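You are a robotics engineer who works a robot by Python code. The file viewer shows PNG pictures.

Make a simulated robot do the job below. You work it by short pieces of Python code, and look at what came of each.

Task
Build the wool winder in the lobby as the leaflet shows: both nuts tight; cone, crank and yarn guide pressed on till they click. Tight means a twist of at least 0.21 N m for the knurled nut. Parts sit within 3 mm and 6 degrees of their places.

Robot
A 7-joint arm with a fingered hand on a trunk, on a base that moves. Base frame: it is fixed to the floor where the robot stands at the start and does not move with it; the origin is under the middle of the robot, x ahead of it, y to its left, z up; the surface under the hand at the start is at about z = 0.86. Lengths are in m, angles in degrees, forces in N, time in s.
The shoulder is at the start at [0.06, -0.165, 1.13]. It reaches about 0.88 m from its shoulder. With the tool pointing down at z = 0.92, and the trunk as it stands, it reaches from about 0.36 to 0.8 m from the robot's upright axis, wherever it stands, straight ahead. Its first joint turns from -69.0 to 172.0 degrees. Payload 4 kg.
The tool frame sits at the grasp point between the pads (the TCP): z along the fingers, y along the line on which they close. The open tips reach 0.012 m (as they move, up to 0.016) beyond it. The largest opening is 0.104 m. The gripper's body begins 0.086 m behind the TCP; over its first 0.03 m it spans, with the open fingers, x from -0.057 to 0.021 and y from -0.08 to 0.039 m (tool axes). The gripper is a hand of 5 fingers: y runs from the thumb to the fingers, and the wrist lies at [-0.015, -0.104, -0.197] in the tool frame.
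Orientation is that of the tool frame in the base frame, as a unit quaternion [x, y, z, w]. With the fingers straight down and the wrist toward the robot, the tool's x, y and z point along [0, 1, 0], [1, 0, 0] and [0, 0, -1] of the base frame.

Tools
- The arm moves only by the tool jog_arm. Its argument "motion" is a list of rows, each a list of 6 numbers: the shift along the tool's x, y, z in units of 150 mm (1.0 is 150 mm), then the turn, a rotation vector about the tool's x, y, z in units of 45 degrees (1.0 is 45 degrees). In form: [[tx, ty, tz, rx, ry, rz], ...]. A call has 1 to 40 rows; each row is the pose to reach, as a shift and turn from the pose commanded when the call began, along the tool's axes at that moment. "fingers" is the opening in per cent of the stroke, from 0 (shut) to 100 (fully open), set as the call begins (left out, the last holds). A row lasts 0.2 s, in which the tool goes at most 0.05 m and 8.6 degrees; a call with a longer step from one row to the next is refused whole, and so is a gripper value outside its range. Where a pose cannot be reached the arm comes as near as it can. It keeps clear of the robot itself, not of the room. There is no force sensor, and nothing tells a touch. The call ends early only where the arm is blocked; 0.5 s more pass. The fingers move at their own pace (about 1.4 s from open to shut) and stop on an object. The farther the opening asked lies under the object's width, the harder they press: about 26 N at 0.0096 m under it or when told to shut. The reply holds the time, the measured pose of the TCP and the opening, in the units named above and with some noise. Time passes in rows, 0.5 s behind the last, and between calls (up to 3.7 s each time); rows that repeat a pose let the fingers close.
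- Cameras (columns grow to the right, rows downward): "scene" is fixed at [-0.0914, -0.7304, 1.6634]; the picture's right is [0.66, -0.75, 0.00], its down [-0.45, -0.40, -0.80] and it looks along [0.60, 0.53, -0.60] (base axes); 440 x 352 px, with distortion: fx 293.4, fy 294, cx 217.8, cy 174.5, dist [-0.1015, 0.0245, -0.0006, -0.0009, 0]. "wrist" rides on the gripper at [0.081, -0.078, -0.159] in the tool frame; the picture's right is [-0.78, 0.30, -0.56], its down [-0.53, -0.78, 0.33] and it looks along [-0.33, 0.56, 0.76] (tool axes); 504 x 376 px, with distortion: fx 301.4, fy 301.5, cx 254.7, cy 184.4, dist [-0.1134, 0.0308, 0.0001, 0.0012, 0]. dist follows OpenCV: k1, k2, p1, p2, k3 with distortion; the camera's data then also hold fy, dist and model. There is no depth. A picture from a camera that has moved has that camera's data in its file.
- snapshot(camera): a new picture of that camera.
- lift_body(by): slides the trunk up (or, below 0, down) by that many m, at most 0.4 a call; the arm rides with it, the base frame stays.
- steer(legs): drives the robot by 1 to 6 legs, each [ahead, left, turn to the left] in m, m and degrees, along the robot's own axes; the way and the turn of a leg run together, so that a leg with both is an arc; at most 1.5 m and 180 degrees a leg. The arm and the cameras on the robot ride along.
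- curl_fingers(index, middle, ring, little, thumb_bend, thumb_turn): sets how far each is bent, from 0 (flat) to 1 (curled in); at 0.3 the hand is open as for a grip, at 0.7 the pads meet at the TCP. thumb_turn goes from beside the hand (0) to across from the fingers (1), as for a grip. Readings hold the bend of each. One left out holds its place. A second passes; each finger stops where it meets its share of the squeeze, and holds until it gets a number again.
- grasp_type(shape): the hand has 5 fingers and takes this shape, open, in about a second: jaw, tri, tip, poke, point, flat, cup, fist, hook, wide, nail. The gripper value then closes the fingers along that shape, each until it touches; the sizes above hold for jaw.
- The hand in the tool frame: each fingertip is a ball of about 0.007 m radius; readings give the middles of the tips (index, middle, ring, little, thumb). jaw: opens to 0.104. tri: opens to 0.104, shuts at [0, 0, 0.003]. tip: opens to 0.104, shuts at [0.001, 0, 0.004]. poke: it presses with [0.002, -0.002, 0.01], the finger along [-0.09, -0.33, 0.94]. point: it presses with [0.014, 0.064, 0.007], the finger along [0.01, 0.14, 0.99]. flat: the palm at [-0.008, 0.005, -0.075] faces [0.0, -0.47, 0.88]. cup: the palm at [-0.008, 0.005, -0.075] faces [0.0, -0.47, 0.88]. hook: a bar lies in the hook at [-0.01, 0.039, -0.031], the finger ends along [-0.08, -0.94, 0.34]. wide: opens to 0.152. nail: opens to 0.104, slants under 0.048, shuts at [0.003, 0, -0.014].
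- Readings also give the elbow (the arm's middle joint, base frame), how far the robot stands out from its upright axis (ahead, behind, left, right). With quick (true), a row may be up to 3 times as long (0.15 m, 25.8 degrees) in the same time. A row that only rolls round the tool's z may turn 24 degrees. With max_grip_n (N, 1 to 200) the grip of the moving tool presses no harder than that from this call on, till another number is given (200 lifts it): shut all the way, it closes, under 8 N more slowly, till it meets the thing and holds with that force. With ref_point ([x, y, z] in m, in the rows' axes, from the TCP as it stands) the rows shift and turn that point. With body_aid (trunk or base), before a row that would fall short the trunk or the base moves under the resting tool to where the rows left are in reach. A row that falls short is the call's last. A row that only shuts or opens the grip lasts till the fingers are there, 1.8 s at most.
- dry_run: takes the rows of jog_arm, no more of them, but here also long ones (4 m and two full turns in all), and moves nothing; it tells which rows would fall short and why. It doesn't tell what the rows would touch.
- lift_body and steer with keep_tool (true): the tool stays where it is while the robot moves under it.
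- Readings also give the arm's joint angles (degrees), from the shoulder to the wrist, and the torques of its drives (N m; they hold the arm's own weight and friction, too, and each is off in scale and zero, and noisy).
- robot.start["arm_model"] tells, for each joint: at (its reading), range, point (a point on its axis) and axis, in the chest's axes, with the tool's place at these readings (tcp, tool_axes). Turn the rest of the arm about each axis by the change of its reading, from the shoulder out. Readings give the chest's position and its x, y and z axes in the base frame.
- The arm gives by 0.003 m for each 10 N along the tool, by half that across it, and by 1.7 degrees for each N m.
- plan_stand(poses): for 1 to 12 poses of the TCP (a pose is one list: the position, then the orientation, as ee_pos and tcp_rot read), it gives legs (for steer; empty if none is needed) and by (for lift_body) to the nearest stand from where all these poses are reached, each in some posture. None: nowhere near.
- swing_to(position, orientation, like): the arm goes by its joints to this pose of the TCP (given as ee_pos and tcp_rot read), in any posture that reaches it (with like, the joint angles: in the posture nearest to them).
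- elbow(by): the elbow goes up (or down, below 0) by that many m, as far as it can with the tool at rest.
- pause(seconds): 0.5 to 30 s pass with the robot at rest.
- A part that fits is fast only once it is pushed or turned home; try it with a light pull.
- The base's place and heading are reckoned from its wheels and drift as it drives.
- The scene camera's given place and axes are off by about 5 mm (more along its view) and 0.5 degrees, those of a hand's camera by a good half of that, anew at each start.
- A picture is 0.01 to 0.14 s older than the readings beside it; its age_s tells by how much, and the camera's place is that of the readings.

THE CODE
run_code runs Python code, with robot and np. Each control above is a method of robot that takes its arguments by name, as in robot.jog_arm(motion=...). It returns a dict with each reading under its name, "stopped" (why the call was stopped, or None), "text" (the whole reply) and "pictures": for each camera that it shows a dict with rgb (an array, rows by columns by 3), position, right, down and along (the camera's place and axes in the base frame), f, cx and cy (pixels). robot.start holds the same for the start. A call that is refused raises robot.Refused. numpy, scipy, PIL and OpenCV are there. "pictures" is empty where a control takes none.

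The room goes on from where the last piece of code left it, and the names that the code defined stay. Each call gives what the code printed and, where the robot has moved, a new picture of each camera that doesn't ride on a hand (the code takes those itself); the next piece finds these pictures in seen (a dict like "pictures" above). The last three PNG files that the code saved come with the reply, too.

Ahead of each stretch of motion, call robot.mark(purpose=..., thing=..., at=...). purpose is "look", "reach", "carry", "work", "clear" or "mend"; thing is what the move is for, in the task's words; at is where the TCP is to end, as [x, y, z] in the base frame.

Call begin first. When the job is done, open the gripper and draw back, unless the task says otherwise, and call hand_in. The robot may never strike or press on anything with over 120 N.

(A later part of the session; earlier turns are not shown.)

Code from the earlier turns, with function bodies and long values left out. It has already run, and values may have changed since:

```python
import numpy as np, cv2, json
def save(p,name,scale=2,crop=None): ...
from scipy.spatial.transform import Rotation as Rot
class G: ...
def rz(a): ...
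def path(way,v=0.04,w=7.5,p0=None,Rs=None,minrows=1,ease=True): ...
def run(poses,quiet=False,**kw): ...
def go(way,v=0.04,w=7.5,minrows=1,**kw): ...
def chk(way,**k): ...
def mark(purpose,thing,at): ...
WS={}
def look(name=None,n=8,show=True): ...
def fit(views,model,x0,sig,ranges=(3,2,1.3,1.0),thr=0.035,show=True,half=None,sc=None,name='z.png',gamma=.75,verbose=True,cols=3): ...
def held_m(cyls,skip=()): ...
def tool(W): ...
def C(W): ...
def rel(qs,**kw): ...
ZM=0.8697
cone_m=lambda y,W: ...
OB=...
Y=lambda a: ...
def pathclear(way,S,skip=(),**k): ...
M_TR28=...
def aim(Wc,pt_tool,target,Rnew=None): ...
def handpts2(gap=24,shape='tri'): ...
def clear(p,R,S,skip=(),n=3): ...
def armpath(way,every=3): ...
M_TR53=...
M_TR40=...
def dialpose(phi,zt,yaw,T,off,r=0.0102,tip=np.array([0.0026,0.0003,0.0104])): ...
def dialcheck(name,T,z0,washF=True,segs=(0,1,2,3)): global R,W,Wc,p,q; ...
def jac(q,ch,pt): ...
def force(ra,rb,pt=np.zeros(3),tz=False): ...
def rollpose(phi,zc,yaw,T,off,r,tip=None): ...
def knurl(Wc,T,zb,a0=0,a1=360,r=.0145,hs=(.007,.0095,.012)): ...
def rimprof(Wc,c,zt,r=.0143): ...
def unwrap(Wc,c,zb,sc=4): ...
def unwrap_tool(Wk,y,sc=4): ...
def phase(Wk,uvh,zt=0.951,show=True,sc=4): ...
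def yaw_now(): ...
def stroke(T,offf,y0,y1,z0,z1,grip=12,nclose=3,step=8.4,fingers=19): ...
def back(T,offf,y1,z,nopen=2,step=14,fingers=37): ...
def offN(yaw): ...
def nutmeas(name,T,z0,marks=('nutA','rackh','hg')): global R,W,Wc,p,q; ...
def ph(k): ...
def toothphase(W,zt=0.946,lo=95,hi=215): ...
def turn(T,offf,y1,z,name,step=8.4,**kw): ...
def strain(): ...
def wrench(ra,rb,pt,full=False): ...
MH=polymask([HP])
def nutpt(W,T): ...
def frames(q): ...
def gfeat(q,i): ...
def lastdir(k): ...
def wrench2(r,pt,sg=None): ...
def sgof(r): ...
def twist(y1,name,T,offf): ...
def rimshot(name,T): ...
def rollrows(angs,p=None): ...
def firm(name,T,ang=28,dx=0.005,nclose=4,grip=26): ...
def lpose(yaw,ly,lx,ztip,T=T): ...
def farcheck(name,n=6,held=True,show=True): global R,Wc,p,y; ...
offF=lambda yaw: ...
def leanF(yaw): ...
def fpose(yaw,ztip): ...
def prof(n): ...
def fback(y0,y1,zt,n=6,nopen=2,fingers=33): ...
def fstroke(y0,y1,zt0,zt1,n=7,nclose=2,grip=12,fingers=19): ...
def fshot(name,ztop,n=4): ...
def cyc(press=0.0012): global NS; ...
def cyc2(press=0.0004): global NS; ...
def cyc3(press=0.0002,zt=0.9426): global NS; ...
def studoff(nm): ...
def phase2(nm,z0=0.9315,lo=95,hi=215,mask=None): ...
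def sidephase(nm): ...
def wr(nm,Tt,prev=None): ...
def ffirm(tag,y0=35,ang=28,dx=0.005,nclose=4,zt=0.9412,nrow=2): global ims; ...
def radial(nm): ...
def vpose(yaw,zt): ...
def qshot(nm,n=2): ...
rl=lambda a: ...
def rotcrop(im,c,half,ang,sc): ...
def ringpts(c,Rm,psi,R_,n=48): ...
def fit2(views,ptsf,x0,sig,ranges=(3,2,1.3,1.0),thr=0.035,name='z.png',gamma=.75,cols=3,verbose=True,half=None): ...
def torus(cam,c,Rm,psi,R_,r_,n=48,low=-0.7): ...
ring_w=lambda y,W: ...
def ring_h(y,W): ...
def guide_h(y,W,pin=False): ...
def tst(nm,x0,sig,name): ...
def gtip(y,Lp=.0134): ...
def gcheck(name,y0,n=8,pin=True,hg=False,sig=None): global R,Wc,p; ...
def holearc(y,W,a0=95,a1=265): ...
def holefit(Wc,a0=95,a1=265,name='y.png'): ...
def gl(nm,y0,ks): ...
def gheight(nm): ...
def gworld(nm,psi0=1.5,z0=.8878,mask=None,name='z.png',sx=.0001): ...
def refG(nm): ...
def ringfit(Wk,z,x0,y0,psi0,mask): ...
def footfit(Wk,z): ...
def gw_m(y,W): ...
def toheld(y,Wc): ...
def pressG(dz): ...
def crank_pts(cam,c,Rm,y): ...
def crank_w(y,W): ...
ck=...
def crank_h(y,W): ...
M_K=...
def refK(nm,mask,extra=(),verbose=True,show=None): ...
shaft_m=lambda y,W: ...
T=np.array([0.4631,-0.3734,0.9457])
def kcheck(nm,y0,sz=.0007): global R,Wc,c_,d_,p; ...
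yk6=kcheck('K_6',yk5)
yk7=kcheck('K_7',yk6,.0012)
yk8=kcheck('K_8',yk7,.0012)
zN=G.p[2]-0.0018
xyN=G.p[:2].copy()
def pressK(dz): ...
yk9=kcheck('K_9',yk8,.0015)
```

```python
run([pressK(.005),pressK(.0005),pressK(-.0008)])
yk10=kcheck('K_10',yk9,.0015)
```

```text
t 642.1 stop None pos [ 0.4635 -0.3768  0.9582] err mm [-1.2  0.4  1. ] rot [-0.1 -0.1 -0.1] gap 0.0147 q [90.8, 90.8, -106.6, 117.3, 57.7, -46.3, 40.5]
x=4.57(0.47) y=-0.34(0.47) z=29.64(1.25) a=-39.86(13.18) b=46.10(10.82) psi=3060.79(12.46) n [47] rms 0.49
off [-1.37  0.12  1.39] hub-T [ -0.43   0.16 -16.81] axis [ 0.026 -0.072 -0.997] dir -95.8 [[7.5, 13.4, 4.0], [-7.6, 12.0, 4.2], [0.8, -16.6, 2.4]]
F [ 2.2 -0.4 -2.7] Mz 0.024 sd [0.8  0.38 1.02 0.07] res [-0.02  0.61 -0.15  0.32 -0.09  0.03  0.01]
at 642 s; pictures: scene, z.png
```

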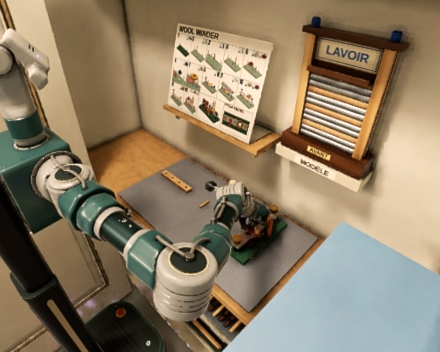

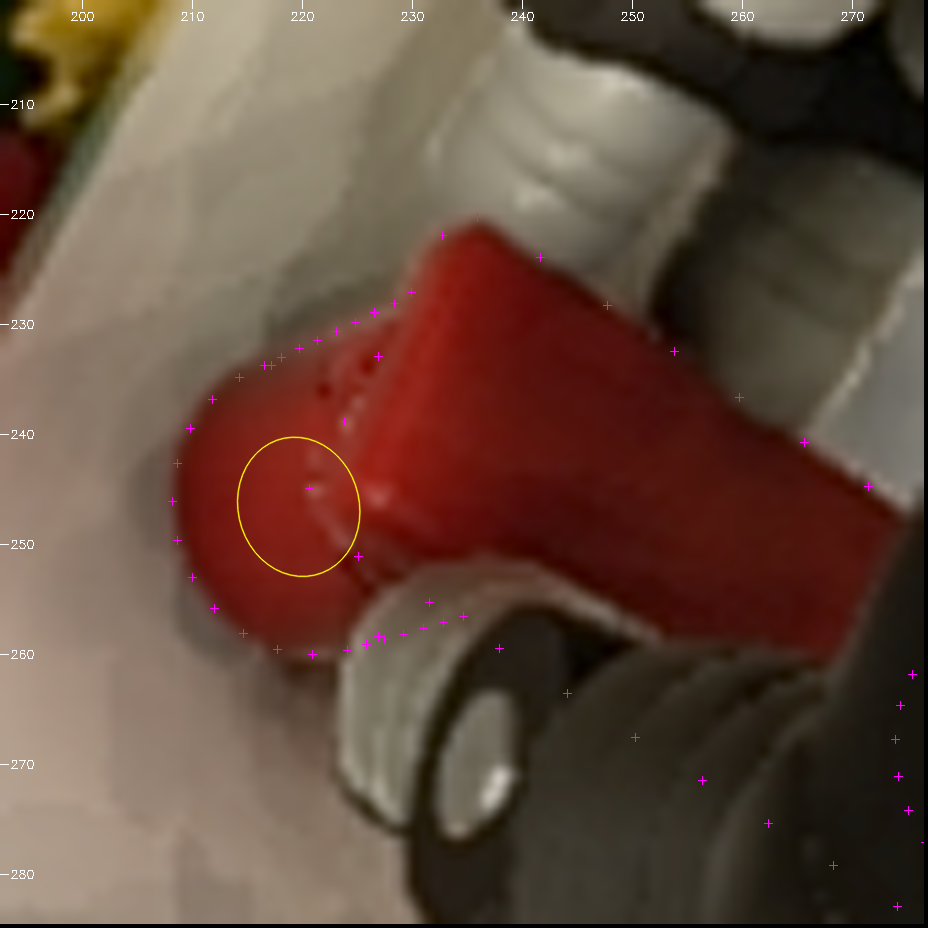

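```python
run([(G.p+[0.0003,0,.0008],G.R)])
yk11=kcheck('K_11',yk10,.0015)
def kworld(nm,name=None,mask=M_K,z0=.928,sig=None):
    Wk=refK(nm,mask,[((.463,-.39),.03,.93,.985)],verbose=False)
    y=fit2([Wk],crank_w,dict(ck,x=T[0],y=T[1]+.0005,z=z0,psi=np.radians(-94),rh=.0094),sig or dict(x=.0003,y=.0002,z=.003,psi=.03,a=.01,b=.01),ranges=(3,2,1.5,1.2),thr=.025,name=name); return y
for nm,z0 in (('K_8',.929),('K_9',.927),('K_10',.928),('K_11',.928)): kworld(nm,z0=z0)
```

```text
t 642.4 stop None pos [ 0.4635 -0.3768  0.9583] err mm [-1.5  0.4  0.3] rot [-0.1 -0.1 -0.1] gap 0.0147 q [90.8, 90.9, -106.6, 117.3, 57.7, -46.4, 40.5]
x=5.05(0.41) y=-0.09(0.47) z=29.29(1.17) a=-54.90(11.30) b=33.07(9.17) psi=3064.19(12.36) n [53] rms 0.42
off [-1.65  0.12  0.6 ] hub-T [ -0.13   0.66 -16.45] axis [ 0.042 -0.06  -0.997] dir -95.6 [[7.5, 13.4, 4.0], [-7.6, 12.0, 4.2], [0.8, -16.6, 2.4]]
F [ 3.5 -0.5 -4.6] Mz -0.035 sd [0.8  0.38 1.02 0.07] res [ 0.44 -0.06 -0.12 -0.04  0.01 -0.   -0.  ]
x=463.16(0.20) y=-372.87(0.17) z=927.59(0.49) psi=-1634.01(12.38) a=-2.99(8.00) b=-3.31(7.08) n [48] rms 0.49
x=463.19(0.20) y=-372.84(0.17) z=926.34(0.47) psi=-1628.47(13.98) a=-1.03(8.06) b=-0.26(7.56) n [45] rms 0.4
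x=462.86(0.20) y=-373.07(0.17) z=928.18(0.49) psi=-1644.82(14.28) a=5.86(7.23) b=-13.37(7.94) n [45] rms 0.41
x=463.26(0.19) y=-372.87(0.17) z=927.19(0.57) psi=-1655.74(14.59) a=-8.01(7.84) b=-0.67(8.04) n [43] rms 0.51
at 642 s; pictures: scene, z.png
```

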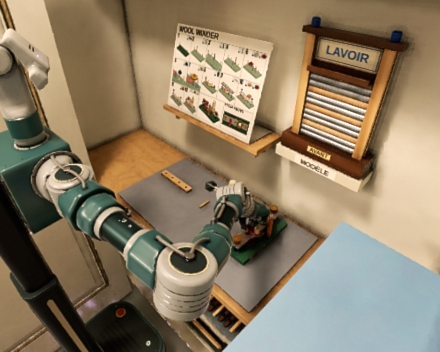

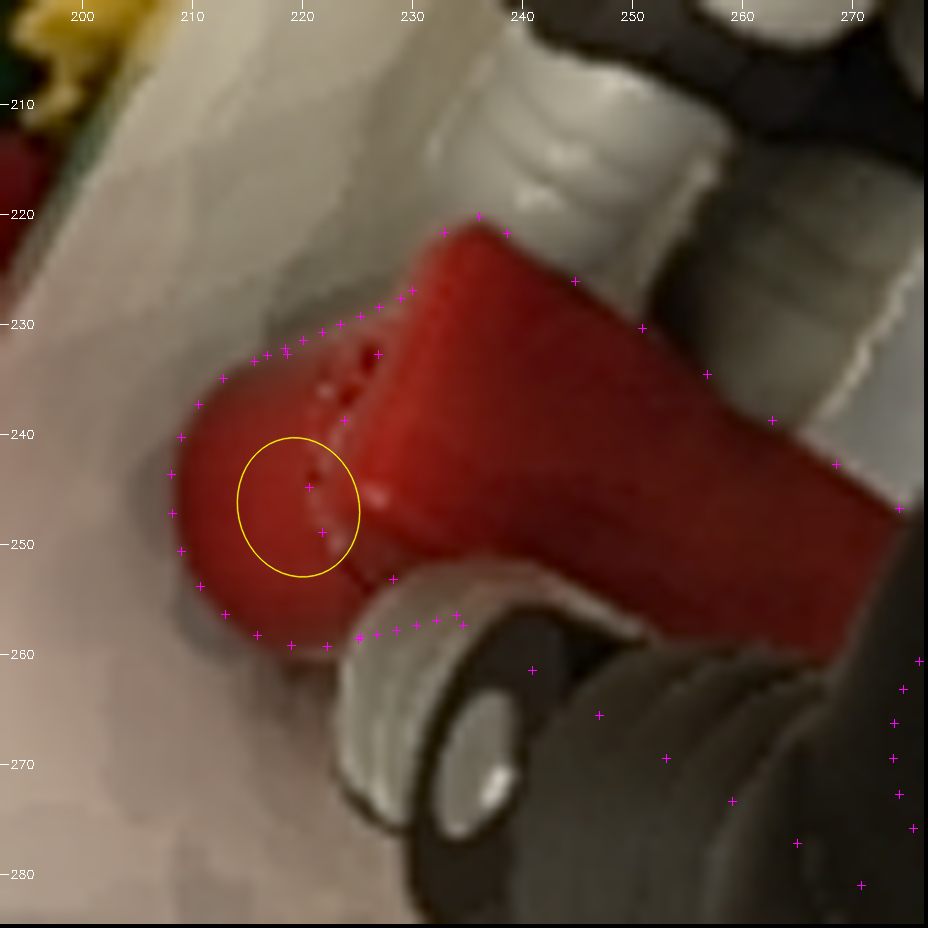

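```python
run([(G.p+[0.0013,0,.0005],G.R)])
yk12=kcheck('K_12',yk11,.0015); y=kworld('K_12')
```

```text
t 642.8 stop None pos [ 0.4637 -0.3779  0.9583] err mm [-2.6 -0.7 -0.2] rot [-0.2  0.  -0.1] gap 0.0147 q [90.8, 90.7, -106.5, 117.1, 58.0, -46.5, 40.4]
x=5.26(0.41) y=-0.66(0.48) z=29.12(1.19) a=-53.57(11.18) b=39.99(9.17) psi=3063.67(12.67) n [51] rms 0.36
off [-2.18  0.25  0.16] hub-T [  0.05   1.03 -16.22] axis [ 0.039 -0.066 -0.997] dir -95.6 [[7.5, 13.4, 4.0], [-7.6, 12.0, 4.2], [0.8, -16.6, 2.4]]
F [ 1.   0.2 -5.6] Mz -0.036 sd [0.79 0.38 1.02 0.07] res [ 0.17 -0.43  0.06 -0.23  0.07 -0.02 -0.01]
x=463.23(0.20) y=-372.88(0.17) z=927.91(0.48) psi=-1643.93(12.61) a=-0.80(7.07) b=-2.80(7.59) n [51] rms 0.42
at 643 s; pictures: scene, z.png
```

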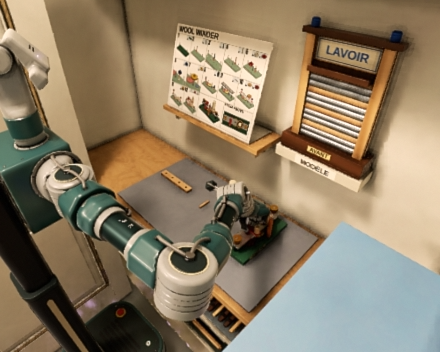

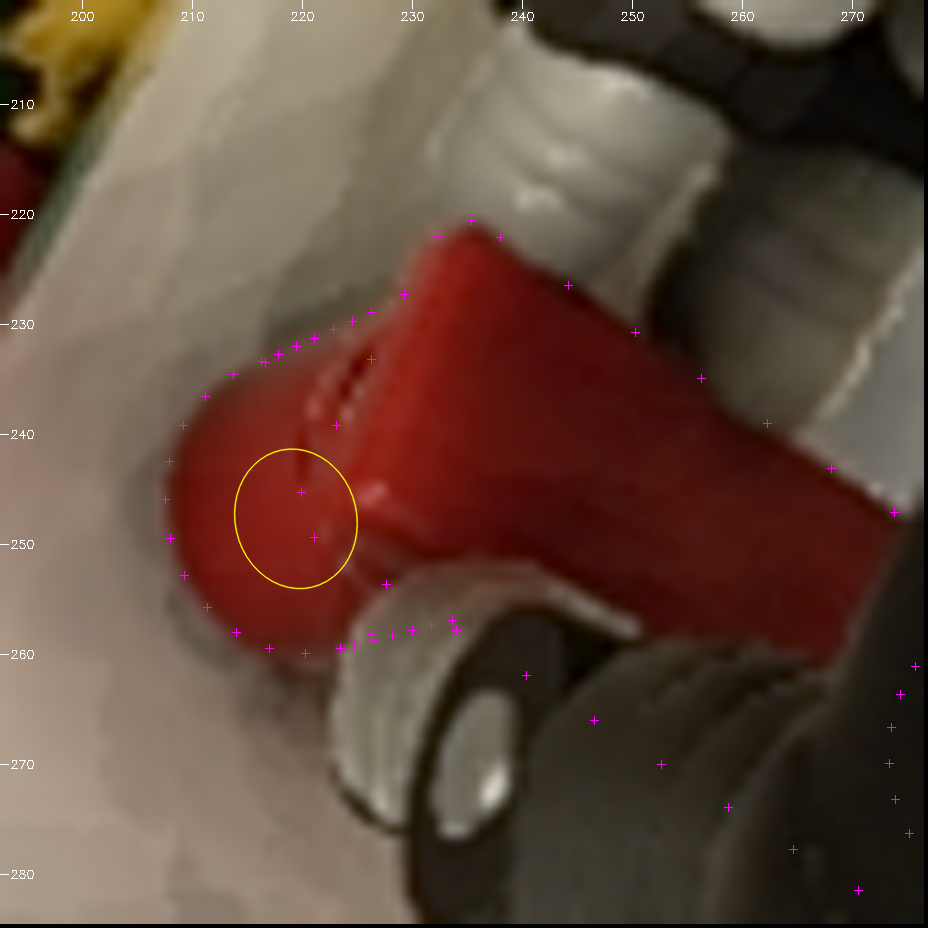

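```python
OB['knob']=((0.4604,-0.4103),.008,.980); OB['crankhub']=((0.4632,-0.3730),.0125,.957); OB['crankmid']=((0.462,-0.391),.011,.957); OB['crankend']=((0.4606,-0.409),.0125,.957)
VO=[dict(C(WS[k]),mask=MH) for k in ('G_24','G_5','NF_1','G_1','NA_1','K_5')]
co=fit(VO,cone_m,dict(x=.6134,y=-.186,z=ZM,r0=.02,h0=.024,r1=.0132,h=.0835),dict(x=.002,y=.002,r0=.0005,h0=.002,r1=.0005,h=.002),name='y.png')
def cpose(yaw,tilt,xy,ztip):
    Rw=Y(yaw)@Rot.from_euler('x',tilt,degrees=True).as_matrix()
    return np.r_[xy,ztip]-Rw@np.array([0,.0006,.0035]),Rw
for yaw in (-15,-5,5):
    for tilt in (-5,5,7):
        p_,R_=cpose(yaw,tilt,[co['x'],co['y']],0.9245); print(yaw,tilt,(p_+R_@np.array([-.015,-.104,-.197])).round(3),clear(p_,R_,handpts2(46),n=5))
```

```text
x=612.30(0.05) y=-185.86(0.05) r0=19.89(0.05) h0=24.88(0.12) r1=13.33(0.07) h=84.32(0.08) n [162, 148, 114, 102, 61, 119] rms 0.5
-15 -5 [ 0.491 -0.169  1.115] [(4.4, 'cone2'), (6.9, 'cone'), (8.3, 'cone3'), (20.6, 'shelf'), (29.2, 'wall')]
-15 5 [ 0.525 -0.178  1.133] [(-17.0, 'shelf'), (4.3, 'cone2'), (5.6, 'cone3'), (6.8, 'cone'), (23.4, 'wall')]
-15 7 [ 0.532 -0.18   1.136] [(-24.0, 'shelf'), (4.2, 'cone2'), (4.8, 'cone3'), (6.7, 'cone'), (22.5, 'wall')]
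-5 -5 [ 0.49  -0.19   1.115] [(4.4, 'cone2'), (6.9, 'cone'), (8.3, 'cone3'), (21.5, 'shelf'), (28.2, 'wall')]
-5 5 [ 0.525 -0.193  1.133] [(-16.9, 'shelf'), (4.3, 'cone2'), (5.7, 'cone3'), (6.8, 'cone'), (20.0, 'bracket')]
-5 7 [ 0.532 -0.194  1.136] [(-24.1, 'shelf'), (4.2, 'cone2'), (4.9, 'cone3'), (6.7, 'cone'), (15.9, 'bracket')]
5 -5 [ 0.492 -0.211  1.115] [(4.4, 'cone2'), (6.9, 'cone'), (8.3, 'cone3'), (19.4, 'shelf'), (27.2, 'wall')]
5 5 [ 0.527 -0.208  1.133] [(-18.8, 'shelf'), (4.3, 'cone2'), (5.7, 'cone3'), (6.0, 'bracket'), (6.8, 'cone')]
5 7 [ 0.535 -0.208  1.136] [(-25.7, 'shelf'), (2.5, 'bracket'), (4.2, 'cone2'), (4.9, 'cone3'), (6.7, 'cone')]
at 643 s; pictures: y.png
```

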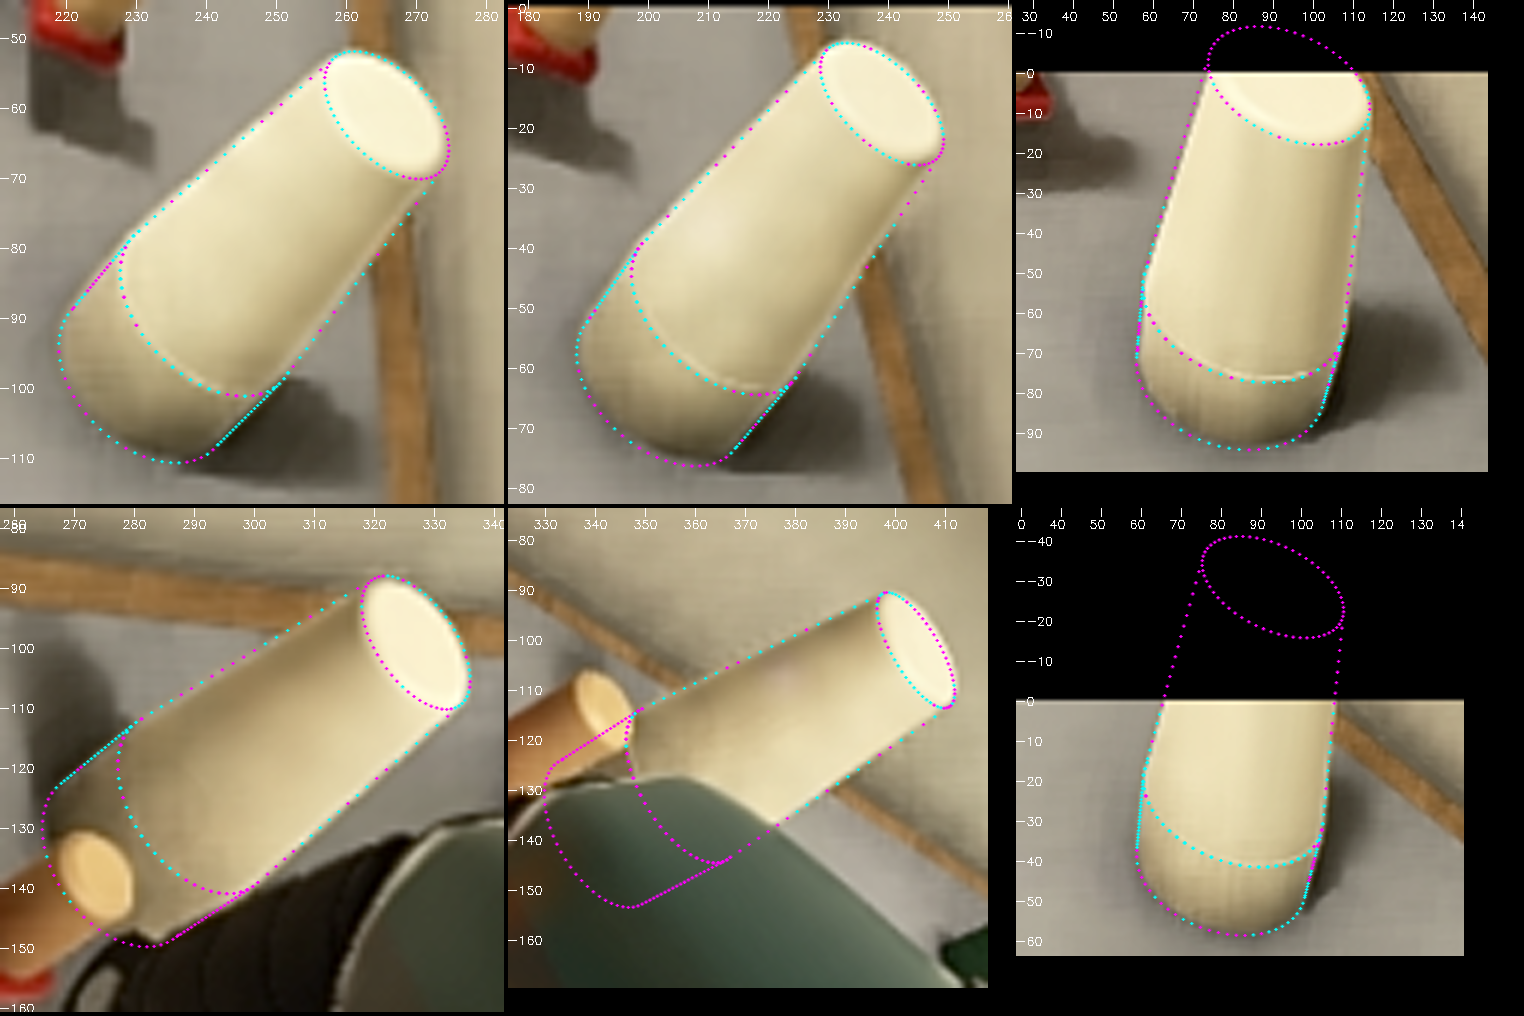

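```python
cxy=np.array([co['x'],co['y']]); YC=-5
OB['cone']=(tuple(cxy),.0145,.954); OB['cone2']=(tuple(cxy),.017,.935); OB['cone3']=(tuple(cxy),.02,.912)
pc,Rwc=cpose(YC,-5,cxy,0.9245); Rcn=G.rfix.T@Rwc; txc=Rwc[:,0]
offc=np.array([-.0015,.0005,.001]); preC=pc-txc*0.042-offc
b0=G.p+[-.001,0,-.002]; G.off=np.array([-.001,0,.0012])
w1=[(b0+[0,.004,.008],G.R),(b0+[0.002,.030,.016],G.R)]
w2=[(np.array([0.505,-0.295,0.962]),G.rfix.T@cpose(YC,-3,cxy,0)[1]),(np.array([0.578,-0.252,0.934]),Rcn),(preC,Rcn)]
pathclear(w1,handpts2(32)); pathclear(w2,handpts2(48),p0=w1[-1][0]); r=chk(w1+w2); armpath(w1+w2,3)
pathclear([(pc-offc,Rcn)],handpts2(48),p0=preC,Rs=Rcn)
```

```text
[(1.4, 'crankhub'), (6.9, 'crankmid'), (14.6, 'steel'), (14.8, 'nutN'), (15.8, 'crankend'), (17.1, 'knob'), (35.5, 'br2')]
[(21.3, 'cone2'), (22.2, 'cone3'), (23.4, 'crankhub'), (23.8, 'cone'), (23.8, 'shelf'), (25.4, 'nutN'), (26.1, 'bracket')]
7 every row is in reach

[ 84.  89. -99. 118.  58. -49.  43.] 0.0 elbow [ 0.08 -0.51  1.24] wrist [ 0.36 -0.37  1.17]
[ 70.  72. -86. 115.  42. -56.  64.] 0.0 elbow [ 0.18 -0.49  1.21] wrist [ 0.41 -0.28  1.14]
[ 65.  56. -79. 101.  38. -58.  62.] 0.0 elbow [ 0.25 -0.44  1.16] wrist [ 0.49 -0.23  1.11]
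[ 65.  56. -79. 101.  38. -58.  62.] 0.0 elbow [ 0.25 -0.44  1.16]
[(5.9, 'cone2'), (8.1, 'cone3'), (8.4, 'cone'), (20.8, 'shelf'), (27.1, 'bracket'), (27.7, 'wall')]
at 643 s; pictures: scene
```

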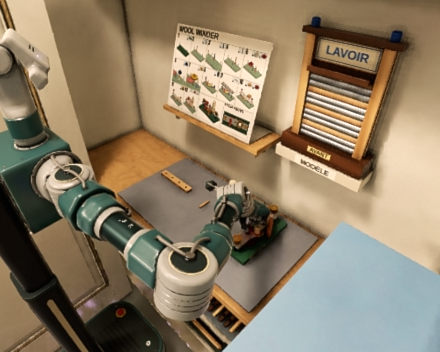

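```python
mark('clear','crank',w1[-1][0])
run([(b0,G.R),(b0,G.R),(b0+[0,0,.001],G.R)]+path(w1,v=0.018,p0=b0+[0,0,.001]),fingers=36)
qshot('K_13',6)
mark('reach','cone',pc)
go(w2,v=0.035,w=6,fingers=46)
W=look('C_1',n=8); Wc=C(W); Wc['mask']=M_TR53
c1=fit([Wc],cone_m,co,dict(x=.002,y=.002),sc=6)
p,R=tool(Wc); print('cone axis in tool',(R.T@(np.array([c1['x'],c1['y'],0.9245])-p)*1e3).round(1))
save(WS['K_13'],'y.png',3)
```

```text
t 644.3 stop None pos [ 0.4667 -0.3475  0.9739] err mm [-0.6 -0.3  1.4] rot [-0.2 -0.1  0.1] gap 0.0353 q [91.2, 88.5, -104.5, 120.7, 56.1, -51.0, 45.6]
t 646.2 stop None pos [ 0.6075 -0.2275  0.9286] err mm [-1.7  0.6  1.7] rot [ 0.   0.2 -0. ] gap 0.0457 q [85.1, 56.6, -105.1, 102.4, 40.5, -51.9, 73.3]
tool [ 0.6076 -0.2271  0.9283] off mm [-1.62  0.99  1.41] rot [-0.15  0.17 -0.03]
x=612.83(0.08) y=-185.62(0.05) n [141] rms 0.38
cone axis in tool [41.8  1.2  3.9]
at 646 s; pictures: scene, w.png, z.png, y.png
```

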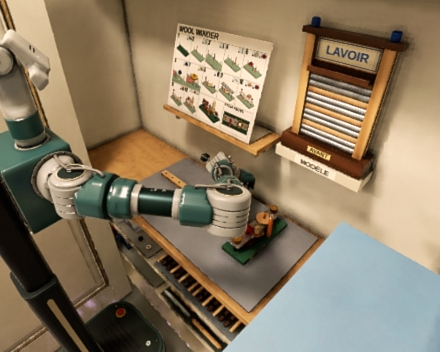

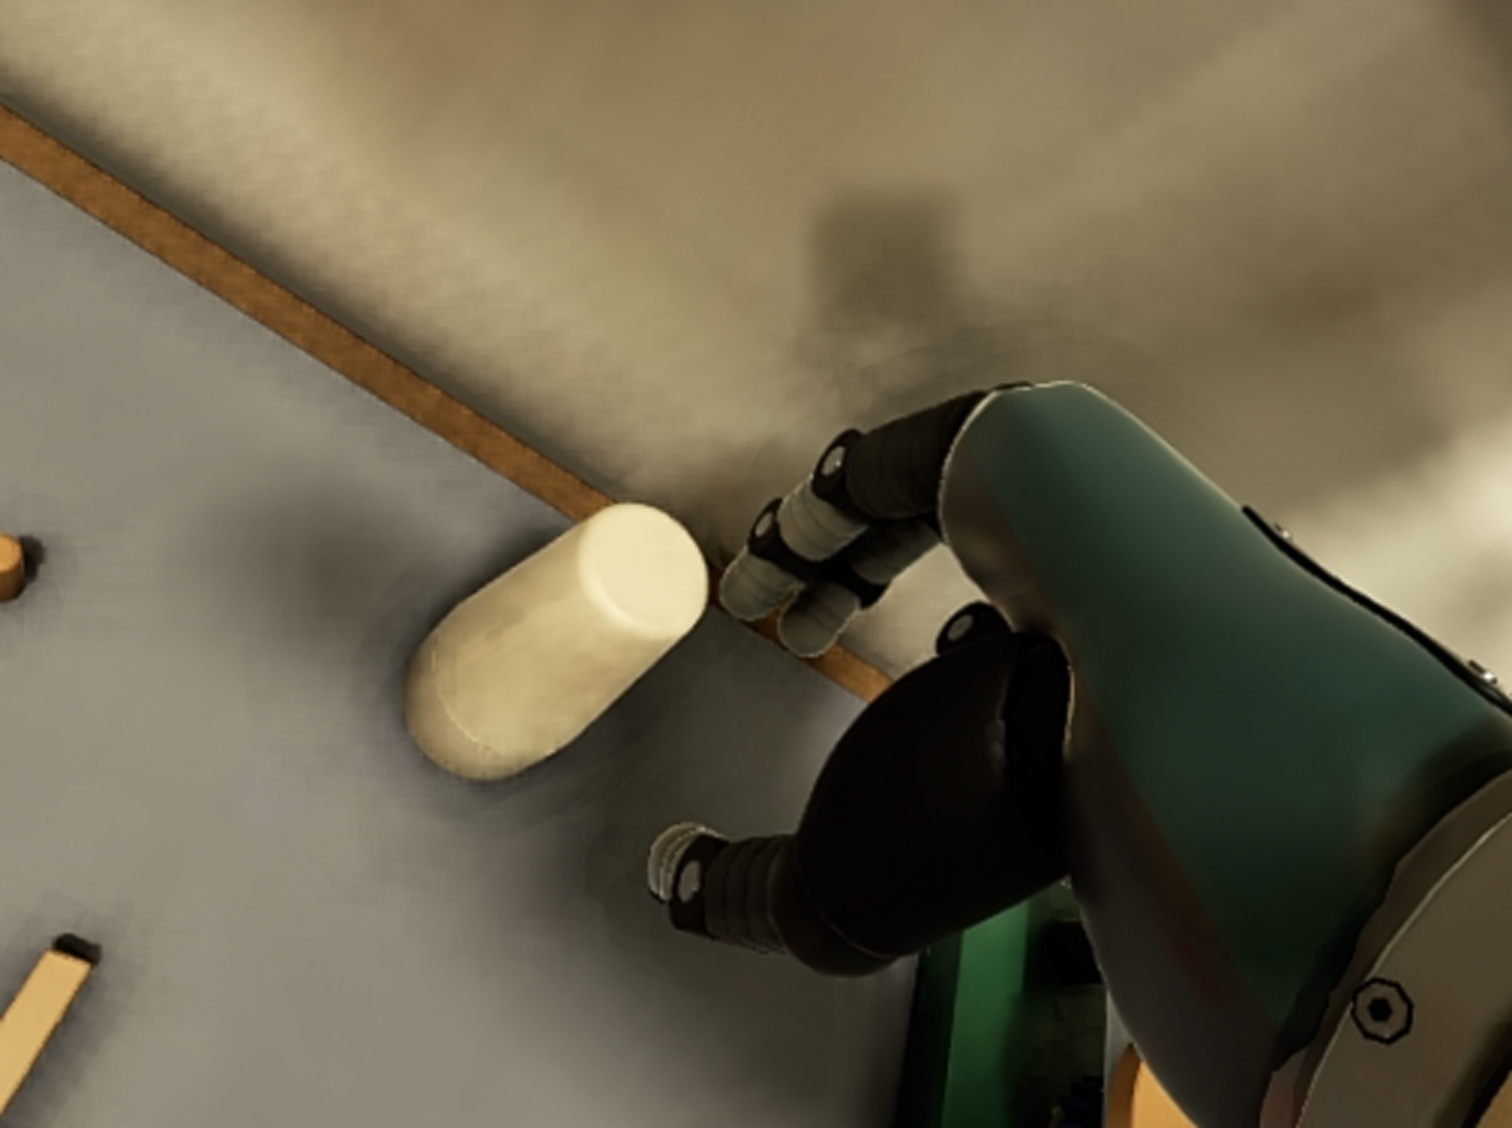

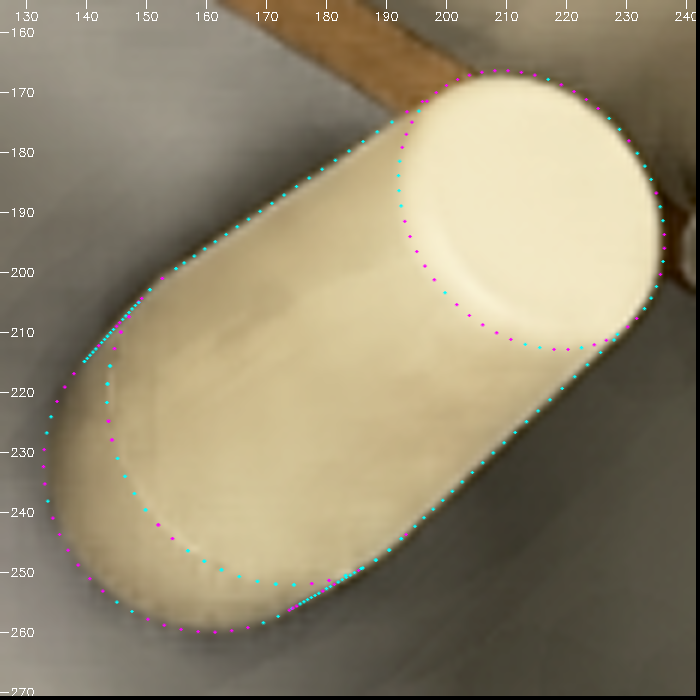

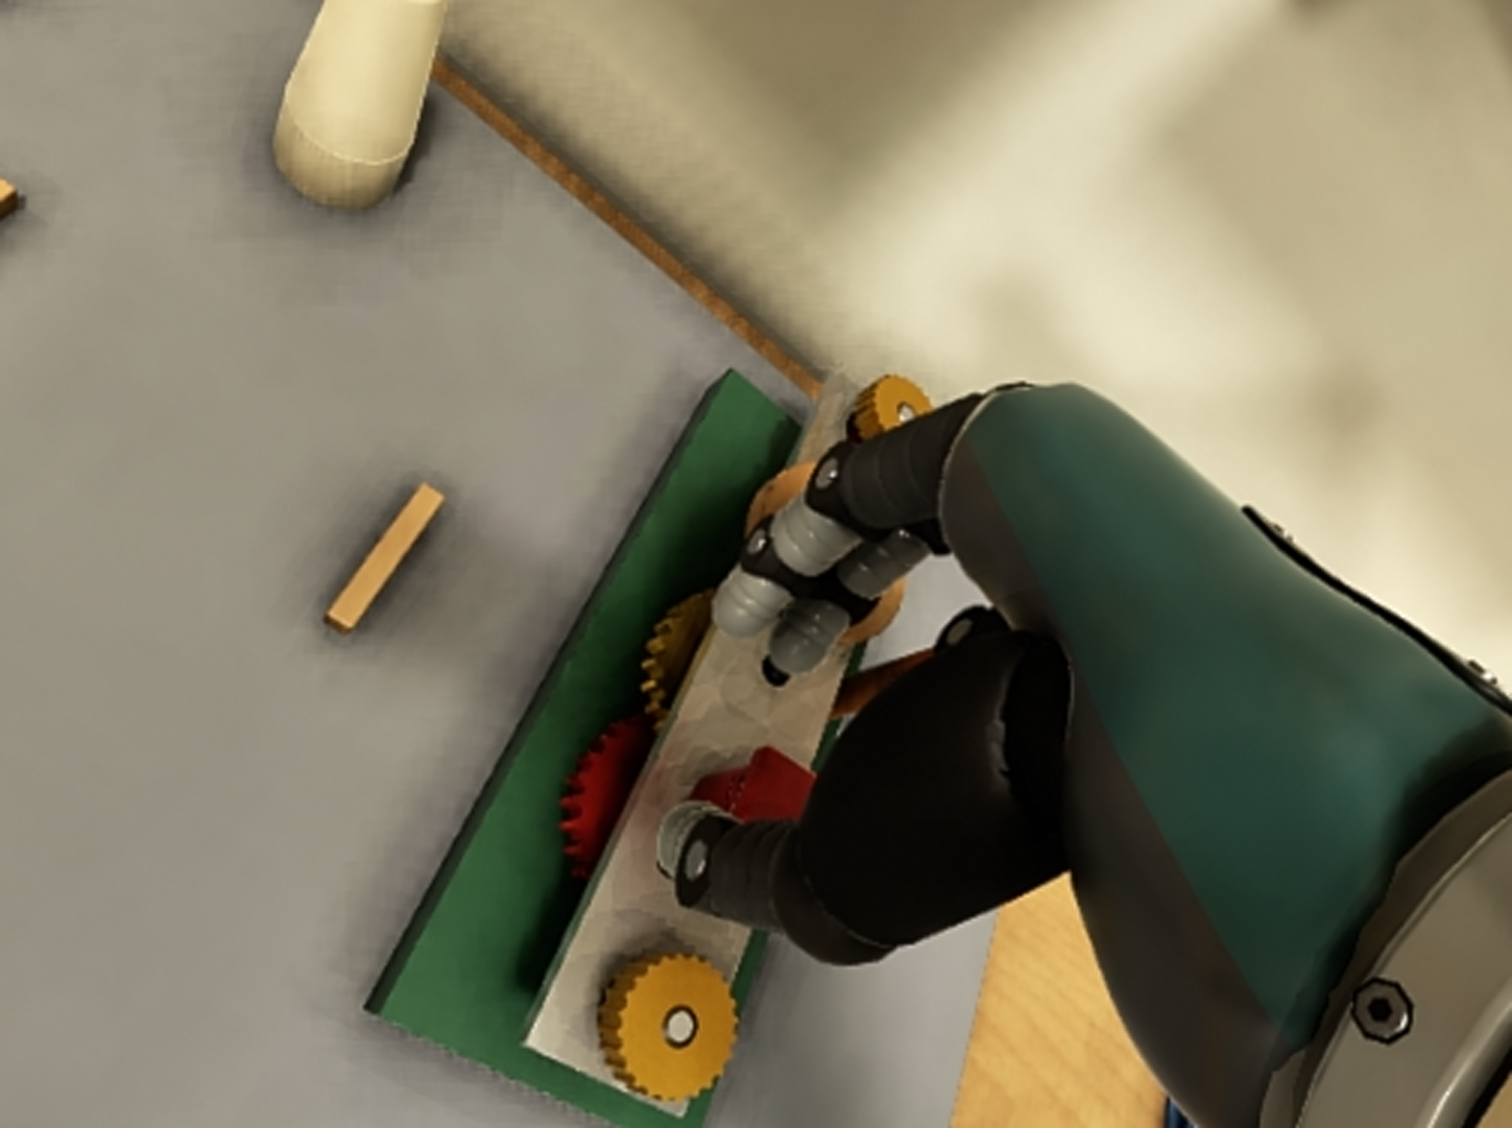

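```python
import inspect
print(list(OB.keys()))
save(Wc,'w.png',2)
print(G.last['fingertips'], G.last['joint angles'], G.last['elbow'])
e=aim(Wc,np.array([0,.0006,.0035]),[c1['x'],c1['y'],0.9245],Rwc); print(e, (G.R.T@(e[0]-G.p))*1e3)
```

```text
['cone', 'studN', 'studF', 'steel', 'black', 'brass', 'rack', 'cone2', 'cone3', 'br0', 'br1', 'br2', 'br3', 'br4', 'br5', 'disc', 'nutN', 'nutF', 'guide', 'guidering', 'knob', 'crankhub', 'crankmid', 'crankend']
[[0.0091, 0.0314, 0.0039], [-0.009, 0.031, 0.0038], [-0.0251, -0.007, -0.0548], [-0.0364, -0.0081, -0.0619], [-0.0006, -0.0322, 0.003]] [85.1, 56.6, -105.1, 102.4, 40.5, -51.9, 73.3] [0.2616, -0.4368, 1.2214]
(array([ 0.6135, -0.1865,  0.9265]), array([[ 0.0867,  0.9922,  0.0898],
       [ 0.9962, -0.0866, -0.0049],
       [ 0.0029,  0.0899, -0.9959]])) [41.8071  0.6225  0.5314]
at 646 s; pictures: w.png
```

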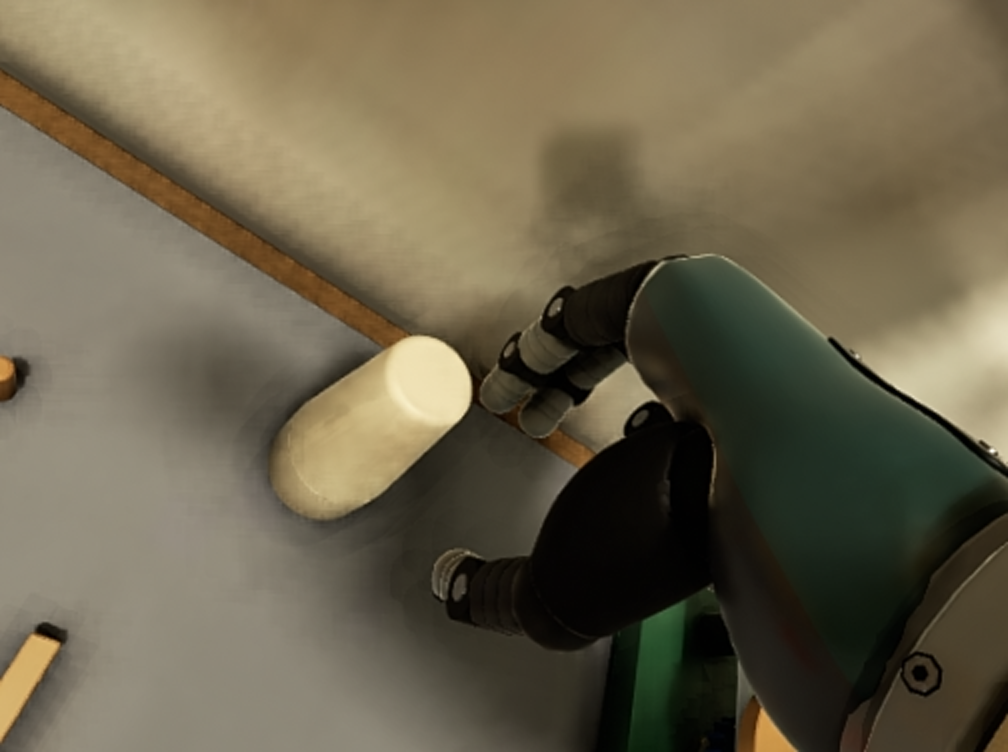

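```python
pathclear([e],handpts2(46),skip=('cone','cone2','cone3'))
mark('reach','cone',[c1['x'],c1['y'],0.928])
go([e],v=0.012)
W=look('C_2',show=False); save(W,'w.png',2)
print(G.last['fingertips'])
```

```text
[(21.8, 'shelf'), (27.8, 'wall'), (28.0, 'bracket'), (96.7, 'br5'), (98.7, 'disc'), (98.9, 'nutF')]
t 647.4 stop None pos [ 0.6117 -0.1871  0.9288] err mm [-1.8 -0.6  2.3] rot [-0.4  0.3 -0.1] gap 0.0457 q [83.3, 51.0, -103.8, 101.8, 38.2, -55.7, 77.7]
tool [ 0.6119 -0.1862  0.9287] off mm [-1.69  0.34  2.18] rot [-0.3   0.38 -0.06]
[[0.0091, 0.0314, 0.0039], [-0.009, 0.031, 0.0038], [-0.0251, -0.007, -0.0548], [-0.0364, -0.0081, -0.0619], [-0.0006, -0.0322, 0.003]]
at 647 s; pictures: scene, w.png
```

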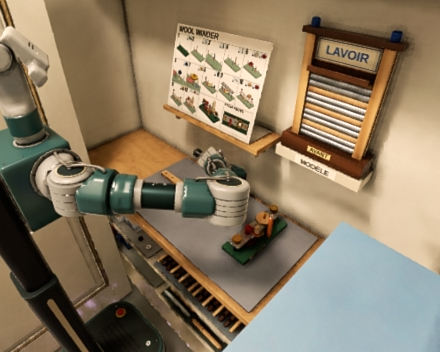

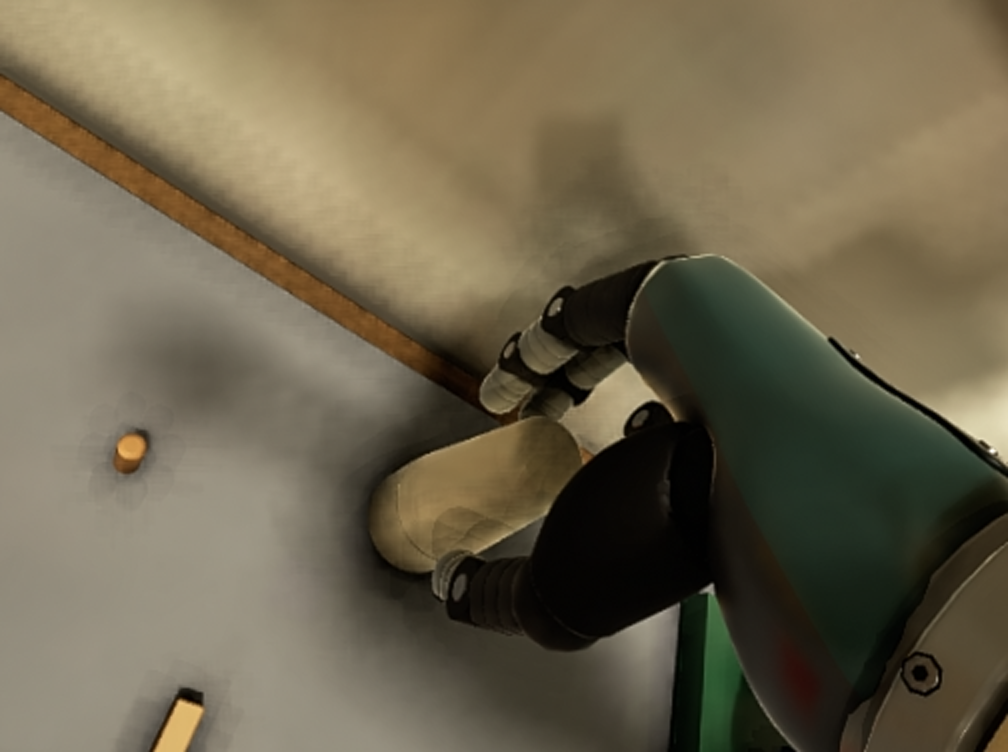

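```python
W=WS['C_2']; W['mask']=M_TR53 if False else M_TR40
ims=W['rgb'].copy()
W['mask']=np.maximum(M_TR40,M_TR53)
c2=fit([W],cone_m,dict(c1),{'x':.002,'y':.002},name='z.png')
p,R=tool(W); print('axis in tool',R.T@(np.array([c2['x'],c2['y'],0.9245])-p)*1e3)
c3=fit([Wc,W],cone_m,dict(c1),{'x':.002,'y':.002,'z':.001},name='z2.png')
print('axis in tool',R.T@(np.array([c3['x'],c3['y'],0.9245])-p)*1e3)
```

```text
x=612.68(0.08) y=-185.51(0.08) n [80] rms 0.41
axis in tool [0.7564 0.4045 4.2575]
x=612.96(0.12) y=-185.70(0.08) z=869.04(0.22) n [147, 77] rms 0.38
axis in tool [0.5888 0.6942 4.2823]
at 647 s; pictures: z.png, z2.png
```

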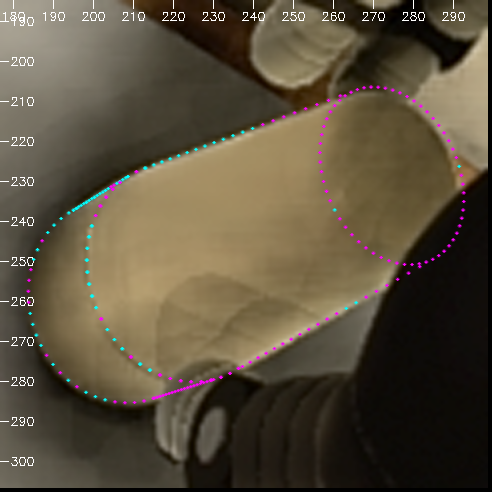

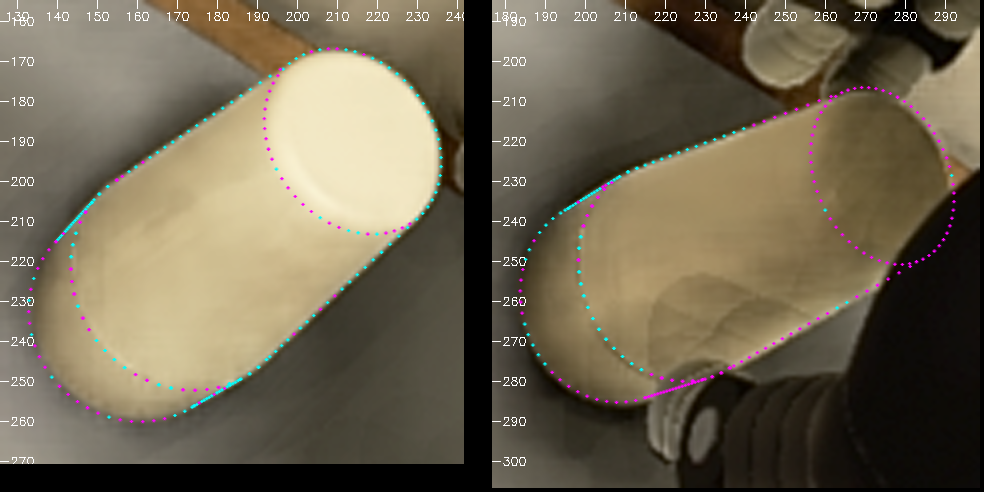

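```python
b=G.p.copy(); tgt=b+G.R@np.array([.0006,0,0])
r=run([(tgt,G.R)]*4,fingers=0,max_grip_n=10)
print(r['finger_gap'],r['fingertips'])
W=look('C_3',show=False); W['mask']=M_TR28
save(W,'w.png',2)
c4=fit([W],cone_m,dict(c2,a=0,b=0),{'x':.002,'y':.002,'a':.05,'b':.05},name='z.png')
wrench2(G.last,np.array([0,0,.0035]))
```

```text
t 649.6 stop None pos [ 0.6123 -0.1858  0.9273] err mm [-1.3  0.1  0.8] rot [-0.3  0.3 -0.1] gap 0.0263 q [83.1, 51.0, -103.8, 101.8, 38.0, -55.7, 77.8]
0.0263 [[0.0091, 0.0212, 0.0037], [-0.0088, 0.0212, 0.0036], [-0.0251, -0.006, -0.0639], [-0.0356, -0.0069, -0.069], [-0.0006, -0.0187, 0.0034]]
tool [ 0.6115 -0.1846  0.9266] off mm [-2.05  1.38  0.03] rot [-0.17  0.41 -0.14]
x=613.47(0.13) y=-184.02(0.16) a=7.19(5.09) b=15.38(4.45) n [96] rms 0.34
F [ 0.2  0.  -1. ] Mz -0.007 sd [0.88 0.42 0.89 0.07] res [-0.02 -0.01  0.03 -0.02  0.01 -0.   -0.  ]
at 650 s; pictures: scene, w.png, z.png
```

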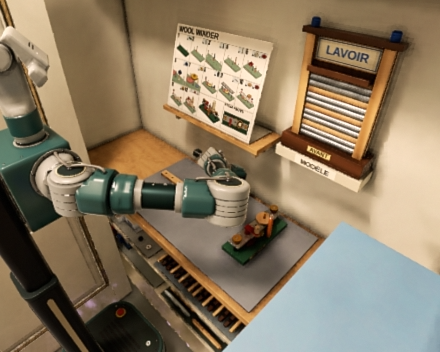

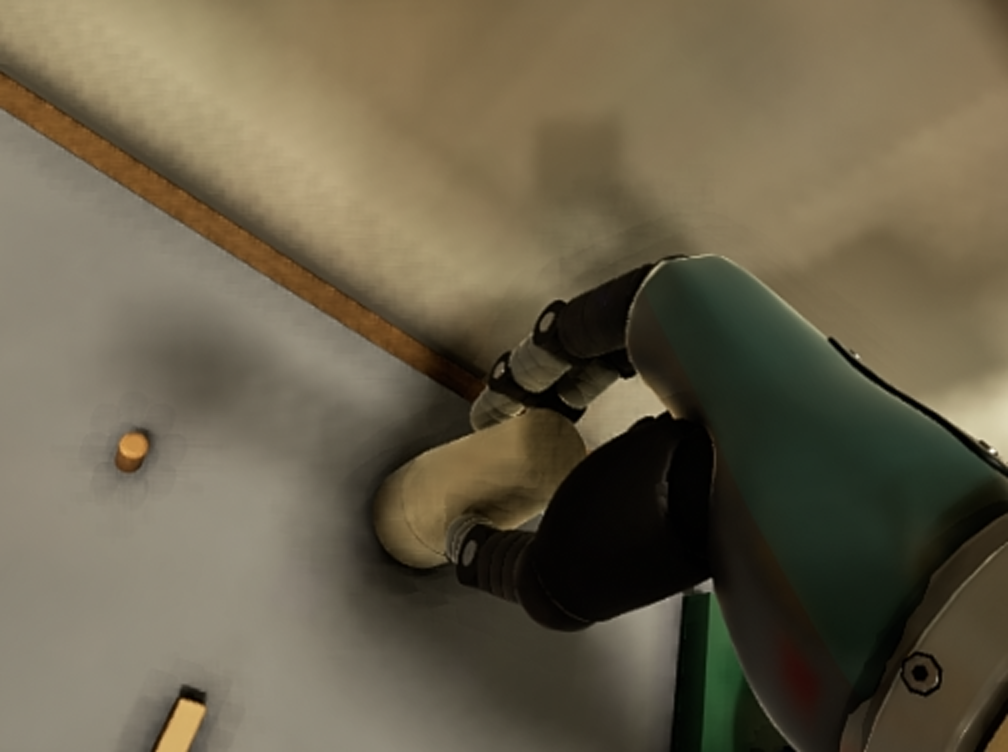

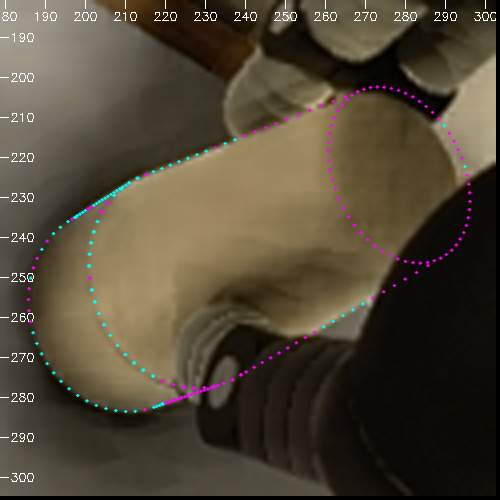

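```python
for k in ['cone','cone2','cone3']: OB.pop(k,None)
print({k:(np.round(v[0],4),v[1],v[2]) for k,v in OB.items()})
W=WS['C_3']; p,R=tool(W)
yb=R.T@(np.array([c4['x'],c4['y'],0.8697])-p); ax=R.T@np.array([0,0,-1.]); print('bottom in tool',yb*1e3,'axis',ax)
cyl=lambda y:[(c1['r0'],0,c1['r0'],c1['h0']),(c1['r0'],c1['h0'],c1['r1'],c1['h'])]
CM=held_m(cyl)
S=handpts2(26)
cs=[[*(yb-ax*h+rr*np.array([np.cos(t),np.sin(t),0])),0.002] for h,rr in((.002,.018),(.025,.018)) for t in np.linspace(0,2*np.pi,12,endpoint=False)]
SC=np.vstack([S,cs])
Rh=rz(10)@G.R
ph=np.array([0.5519,-0.3787,0.9594+.008])-Rh@yb-G.off
print(ph)
way=[(G.p+[-.002,0,.008],G.R),(np.array([.565,-.195,.957]),rz(1)@G.R),(np.array([.522,-.235,1.005]),rz(4)@G.R),(np.array([.517,-.305,1.033]),rz(7)@G.R),(np.array([.535,-.362,1.035]),Rh),(ph,Rh)]
pathclear(way,SC)
for a in range(len(way)): print(clear(way[a][0]+G.off,way[a][1],SC,n=4))
for dyaw in (0,5,10,15,20):
    Rs_=rz(dyaw)@G.R; ps=np.array([0.5519,-0.3787,0.934])-Rs_@yb
    print(dyaw,'seat',clear(ps,Rs_,S,skip=('brass',),n=5),'hover',clear(ps+[0,0,.033],Rs_,S,skip=('brass',),n=3))
```

```text
{'studN': (array([ 0.4095, -0.3702]), 0.004, 0.945), 'studF': (array([ 0.6057, -0.382 ]), 0.004, 0.945), 'steel': (array([ 0.463 , -0.3732]), 0.004, 0.9457), 'black': (array([ 0.5072, -0.3759]), 0.004, 0.929), 'brass': (array([ 0.5518, -0.3789]), 0.004, 0.9595), 'rack': (array([0.5312, 0.0812]), 0.022, 0.884), 'br0': (array([ 0.4124, -0.3701]), 0.026, 0.927), 'br1': (array([ 0.4504, -0.3724]), 0.026, 0.927), 'br2': (array([ 0.4884, -0.3747]), 0.026, 0.927), 'br3': (array([ 0.5264, -0.3769]), 0.026, 0.927), 'br4': (array([ 0.5644, -0.3792]), 0.026, 0.927), 'br5': (array([ 0.6024, -0.3815]), 0.026, 0.927), 'disc': (array([ 0.552 , -0.3787]), 0.029, 0.9345), 'nutN':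 (array([ 0.4095, -0.3699]), 0.015, 0.9465), 'nutF': (array([ 0.6053, -0.3817]), 0.015, 0.9465), 'guide': (array([ 0.5268, -0.4172]), 0.0063, 0.973), 'guidering': (array([ 0.5268, -0.4172]), 0.0107, 0.993), 'knob': (array([ 0.4604, -0.4103]), 0.008, 0.98), 'crankhub': (array([ 0.4632, -0.373 ]), 0.0125, 0.957), 'crankmid': (array([ 0.462, -0.391]), 0.011, 0.957), 'crankend': (array([ 0.4606, -0.409 ]), 0.0125, 0.957)}
bottom in tool [ 0.7372 -2.8646 56.8159] axis [ 0.0006 -0.083   0.9965]
[ 0.5518 -0.3812  1.0242]
[(14.1, 'brass'), (15.4, 'guidering'), (20.0, 'guide'), (20.3, 'shelf'), (23.0, 'bracket'), (30.2, 'nutF'), (30.8, 'shelf2')]
[(20.1, 'shelf'), (37.0, 'wall'), (47.2, 'bracket'), (134.0, 'br5')]
[(56.2, 'bracket'), (56.6, 'shelf'), (82.9, 'wall'), (128.7, 'disc')]
[(33.1, 'bracket'), (53.3, 'shelf'), (94.5, 'shelf2'), (100.9, 'br3')]
[(23.1, 'bracket'), (31.7, 'shelf'), (55.7, 'disc'), (56.0, 'shelf2')]
[(19.8, 'brass'), (28.2, 'guidering'), (33.4, 'guide'), (35.9, 'shelf')]
[(14.1, 'brass'), (15.4, 'guidering'), (20.0, 'guide'), (30.2, 'nutF')]
0 seat [(20.4, 'guidering'), (27.9, 'guide'), (40.7, 'nutF'), (43.7, 'disc'), (48.2, 'studF')] hover [(31.0, 'guidering'), (33.4, 'shelf2'), (48.2, 'shelf')]
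5 seat [(18.1, 'guidering'), (26.2, 'guide'), (40.7, 'nutF'), (43.7, 'disc'), (48.2, 'studF')] hover [(29.7, 'guidering'), (33.6, 'shelf2'), (47.9, 'guide')]
10 seat [(15.8, 'guidering'), (24.6, 'guide'), (40.2, 'nutF'), (43.7, 'disc'), (47.6, 'studF')] hover [(28.4, 'guidering'), (31.1, 'shelf2'), (46.9, 'guide')]
15 seat [(13.4, 'guidering'), (23.0, 'guide'), (39.9, 'nutF'), (43.7, 'disc'), (47.1, 'studF')] hover [(27.3, 'guidering'), (28.8, 'shelf2'), (46.0, 'guide')]
20 seat [(10.9, 'guidering'), (21.5, 'guide'), (39.6, 'nutF'), (43.7, 'disc'), (46.7, 'studF')] hover [(26.2, 'guidering'), (26.8, 'shelf2'), (45.2, 'guide')]
at 650 s; pictures: none, as the robot has not moved
```

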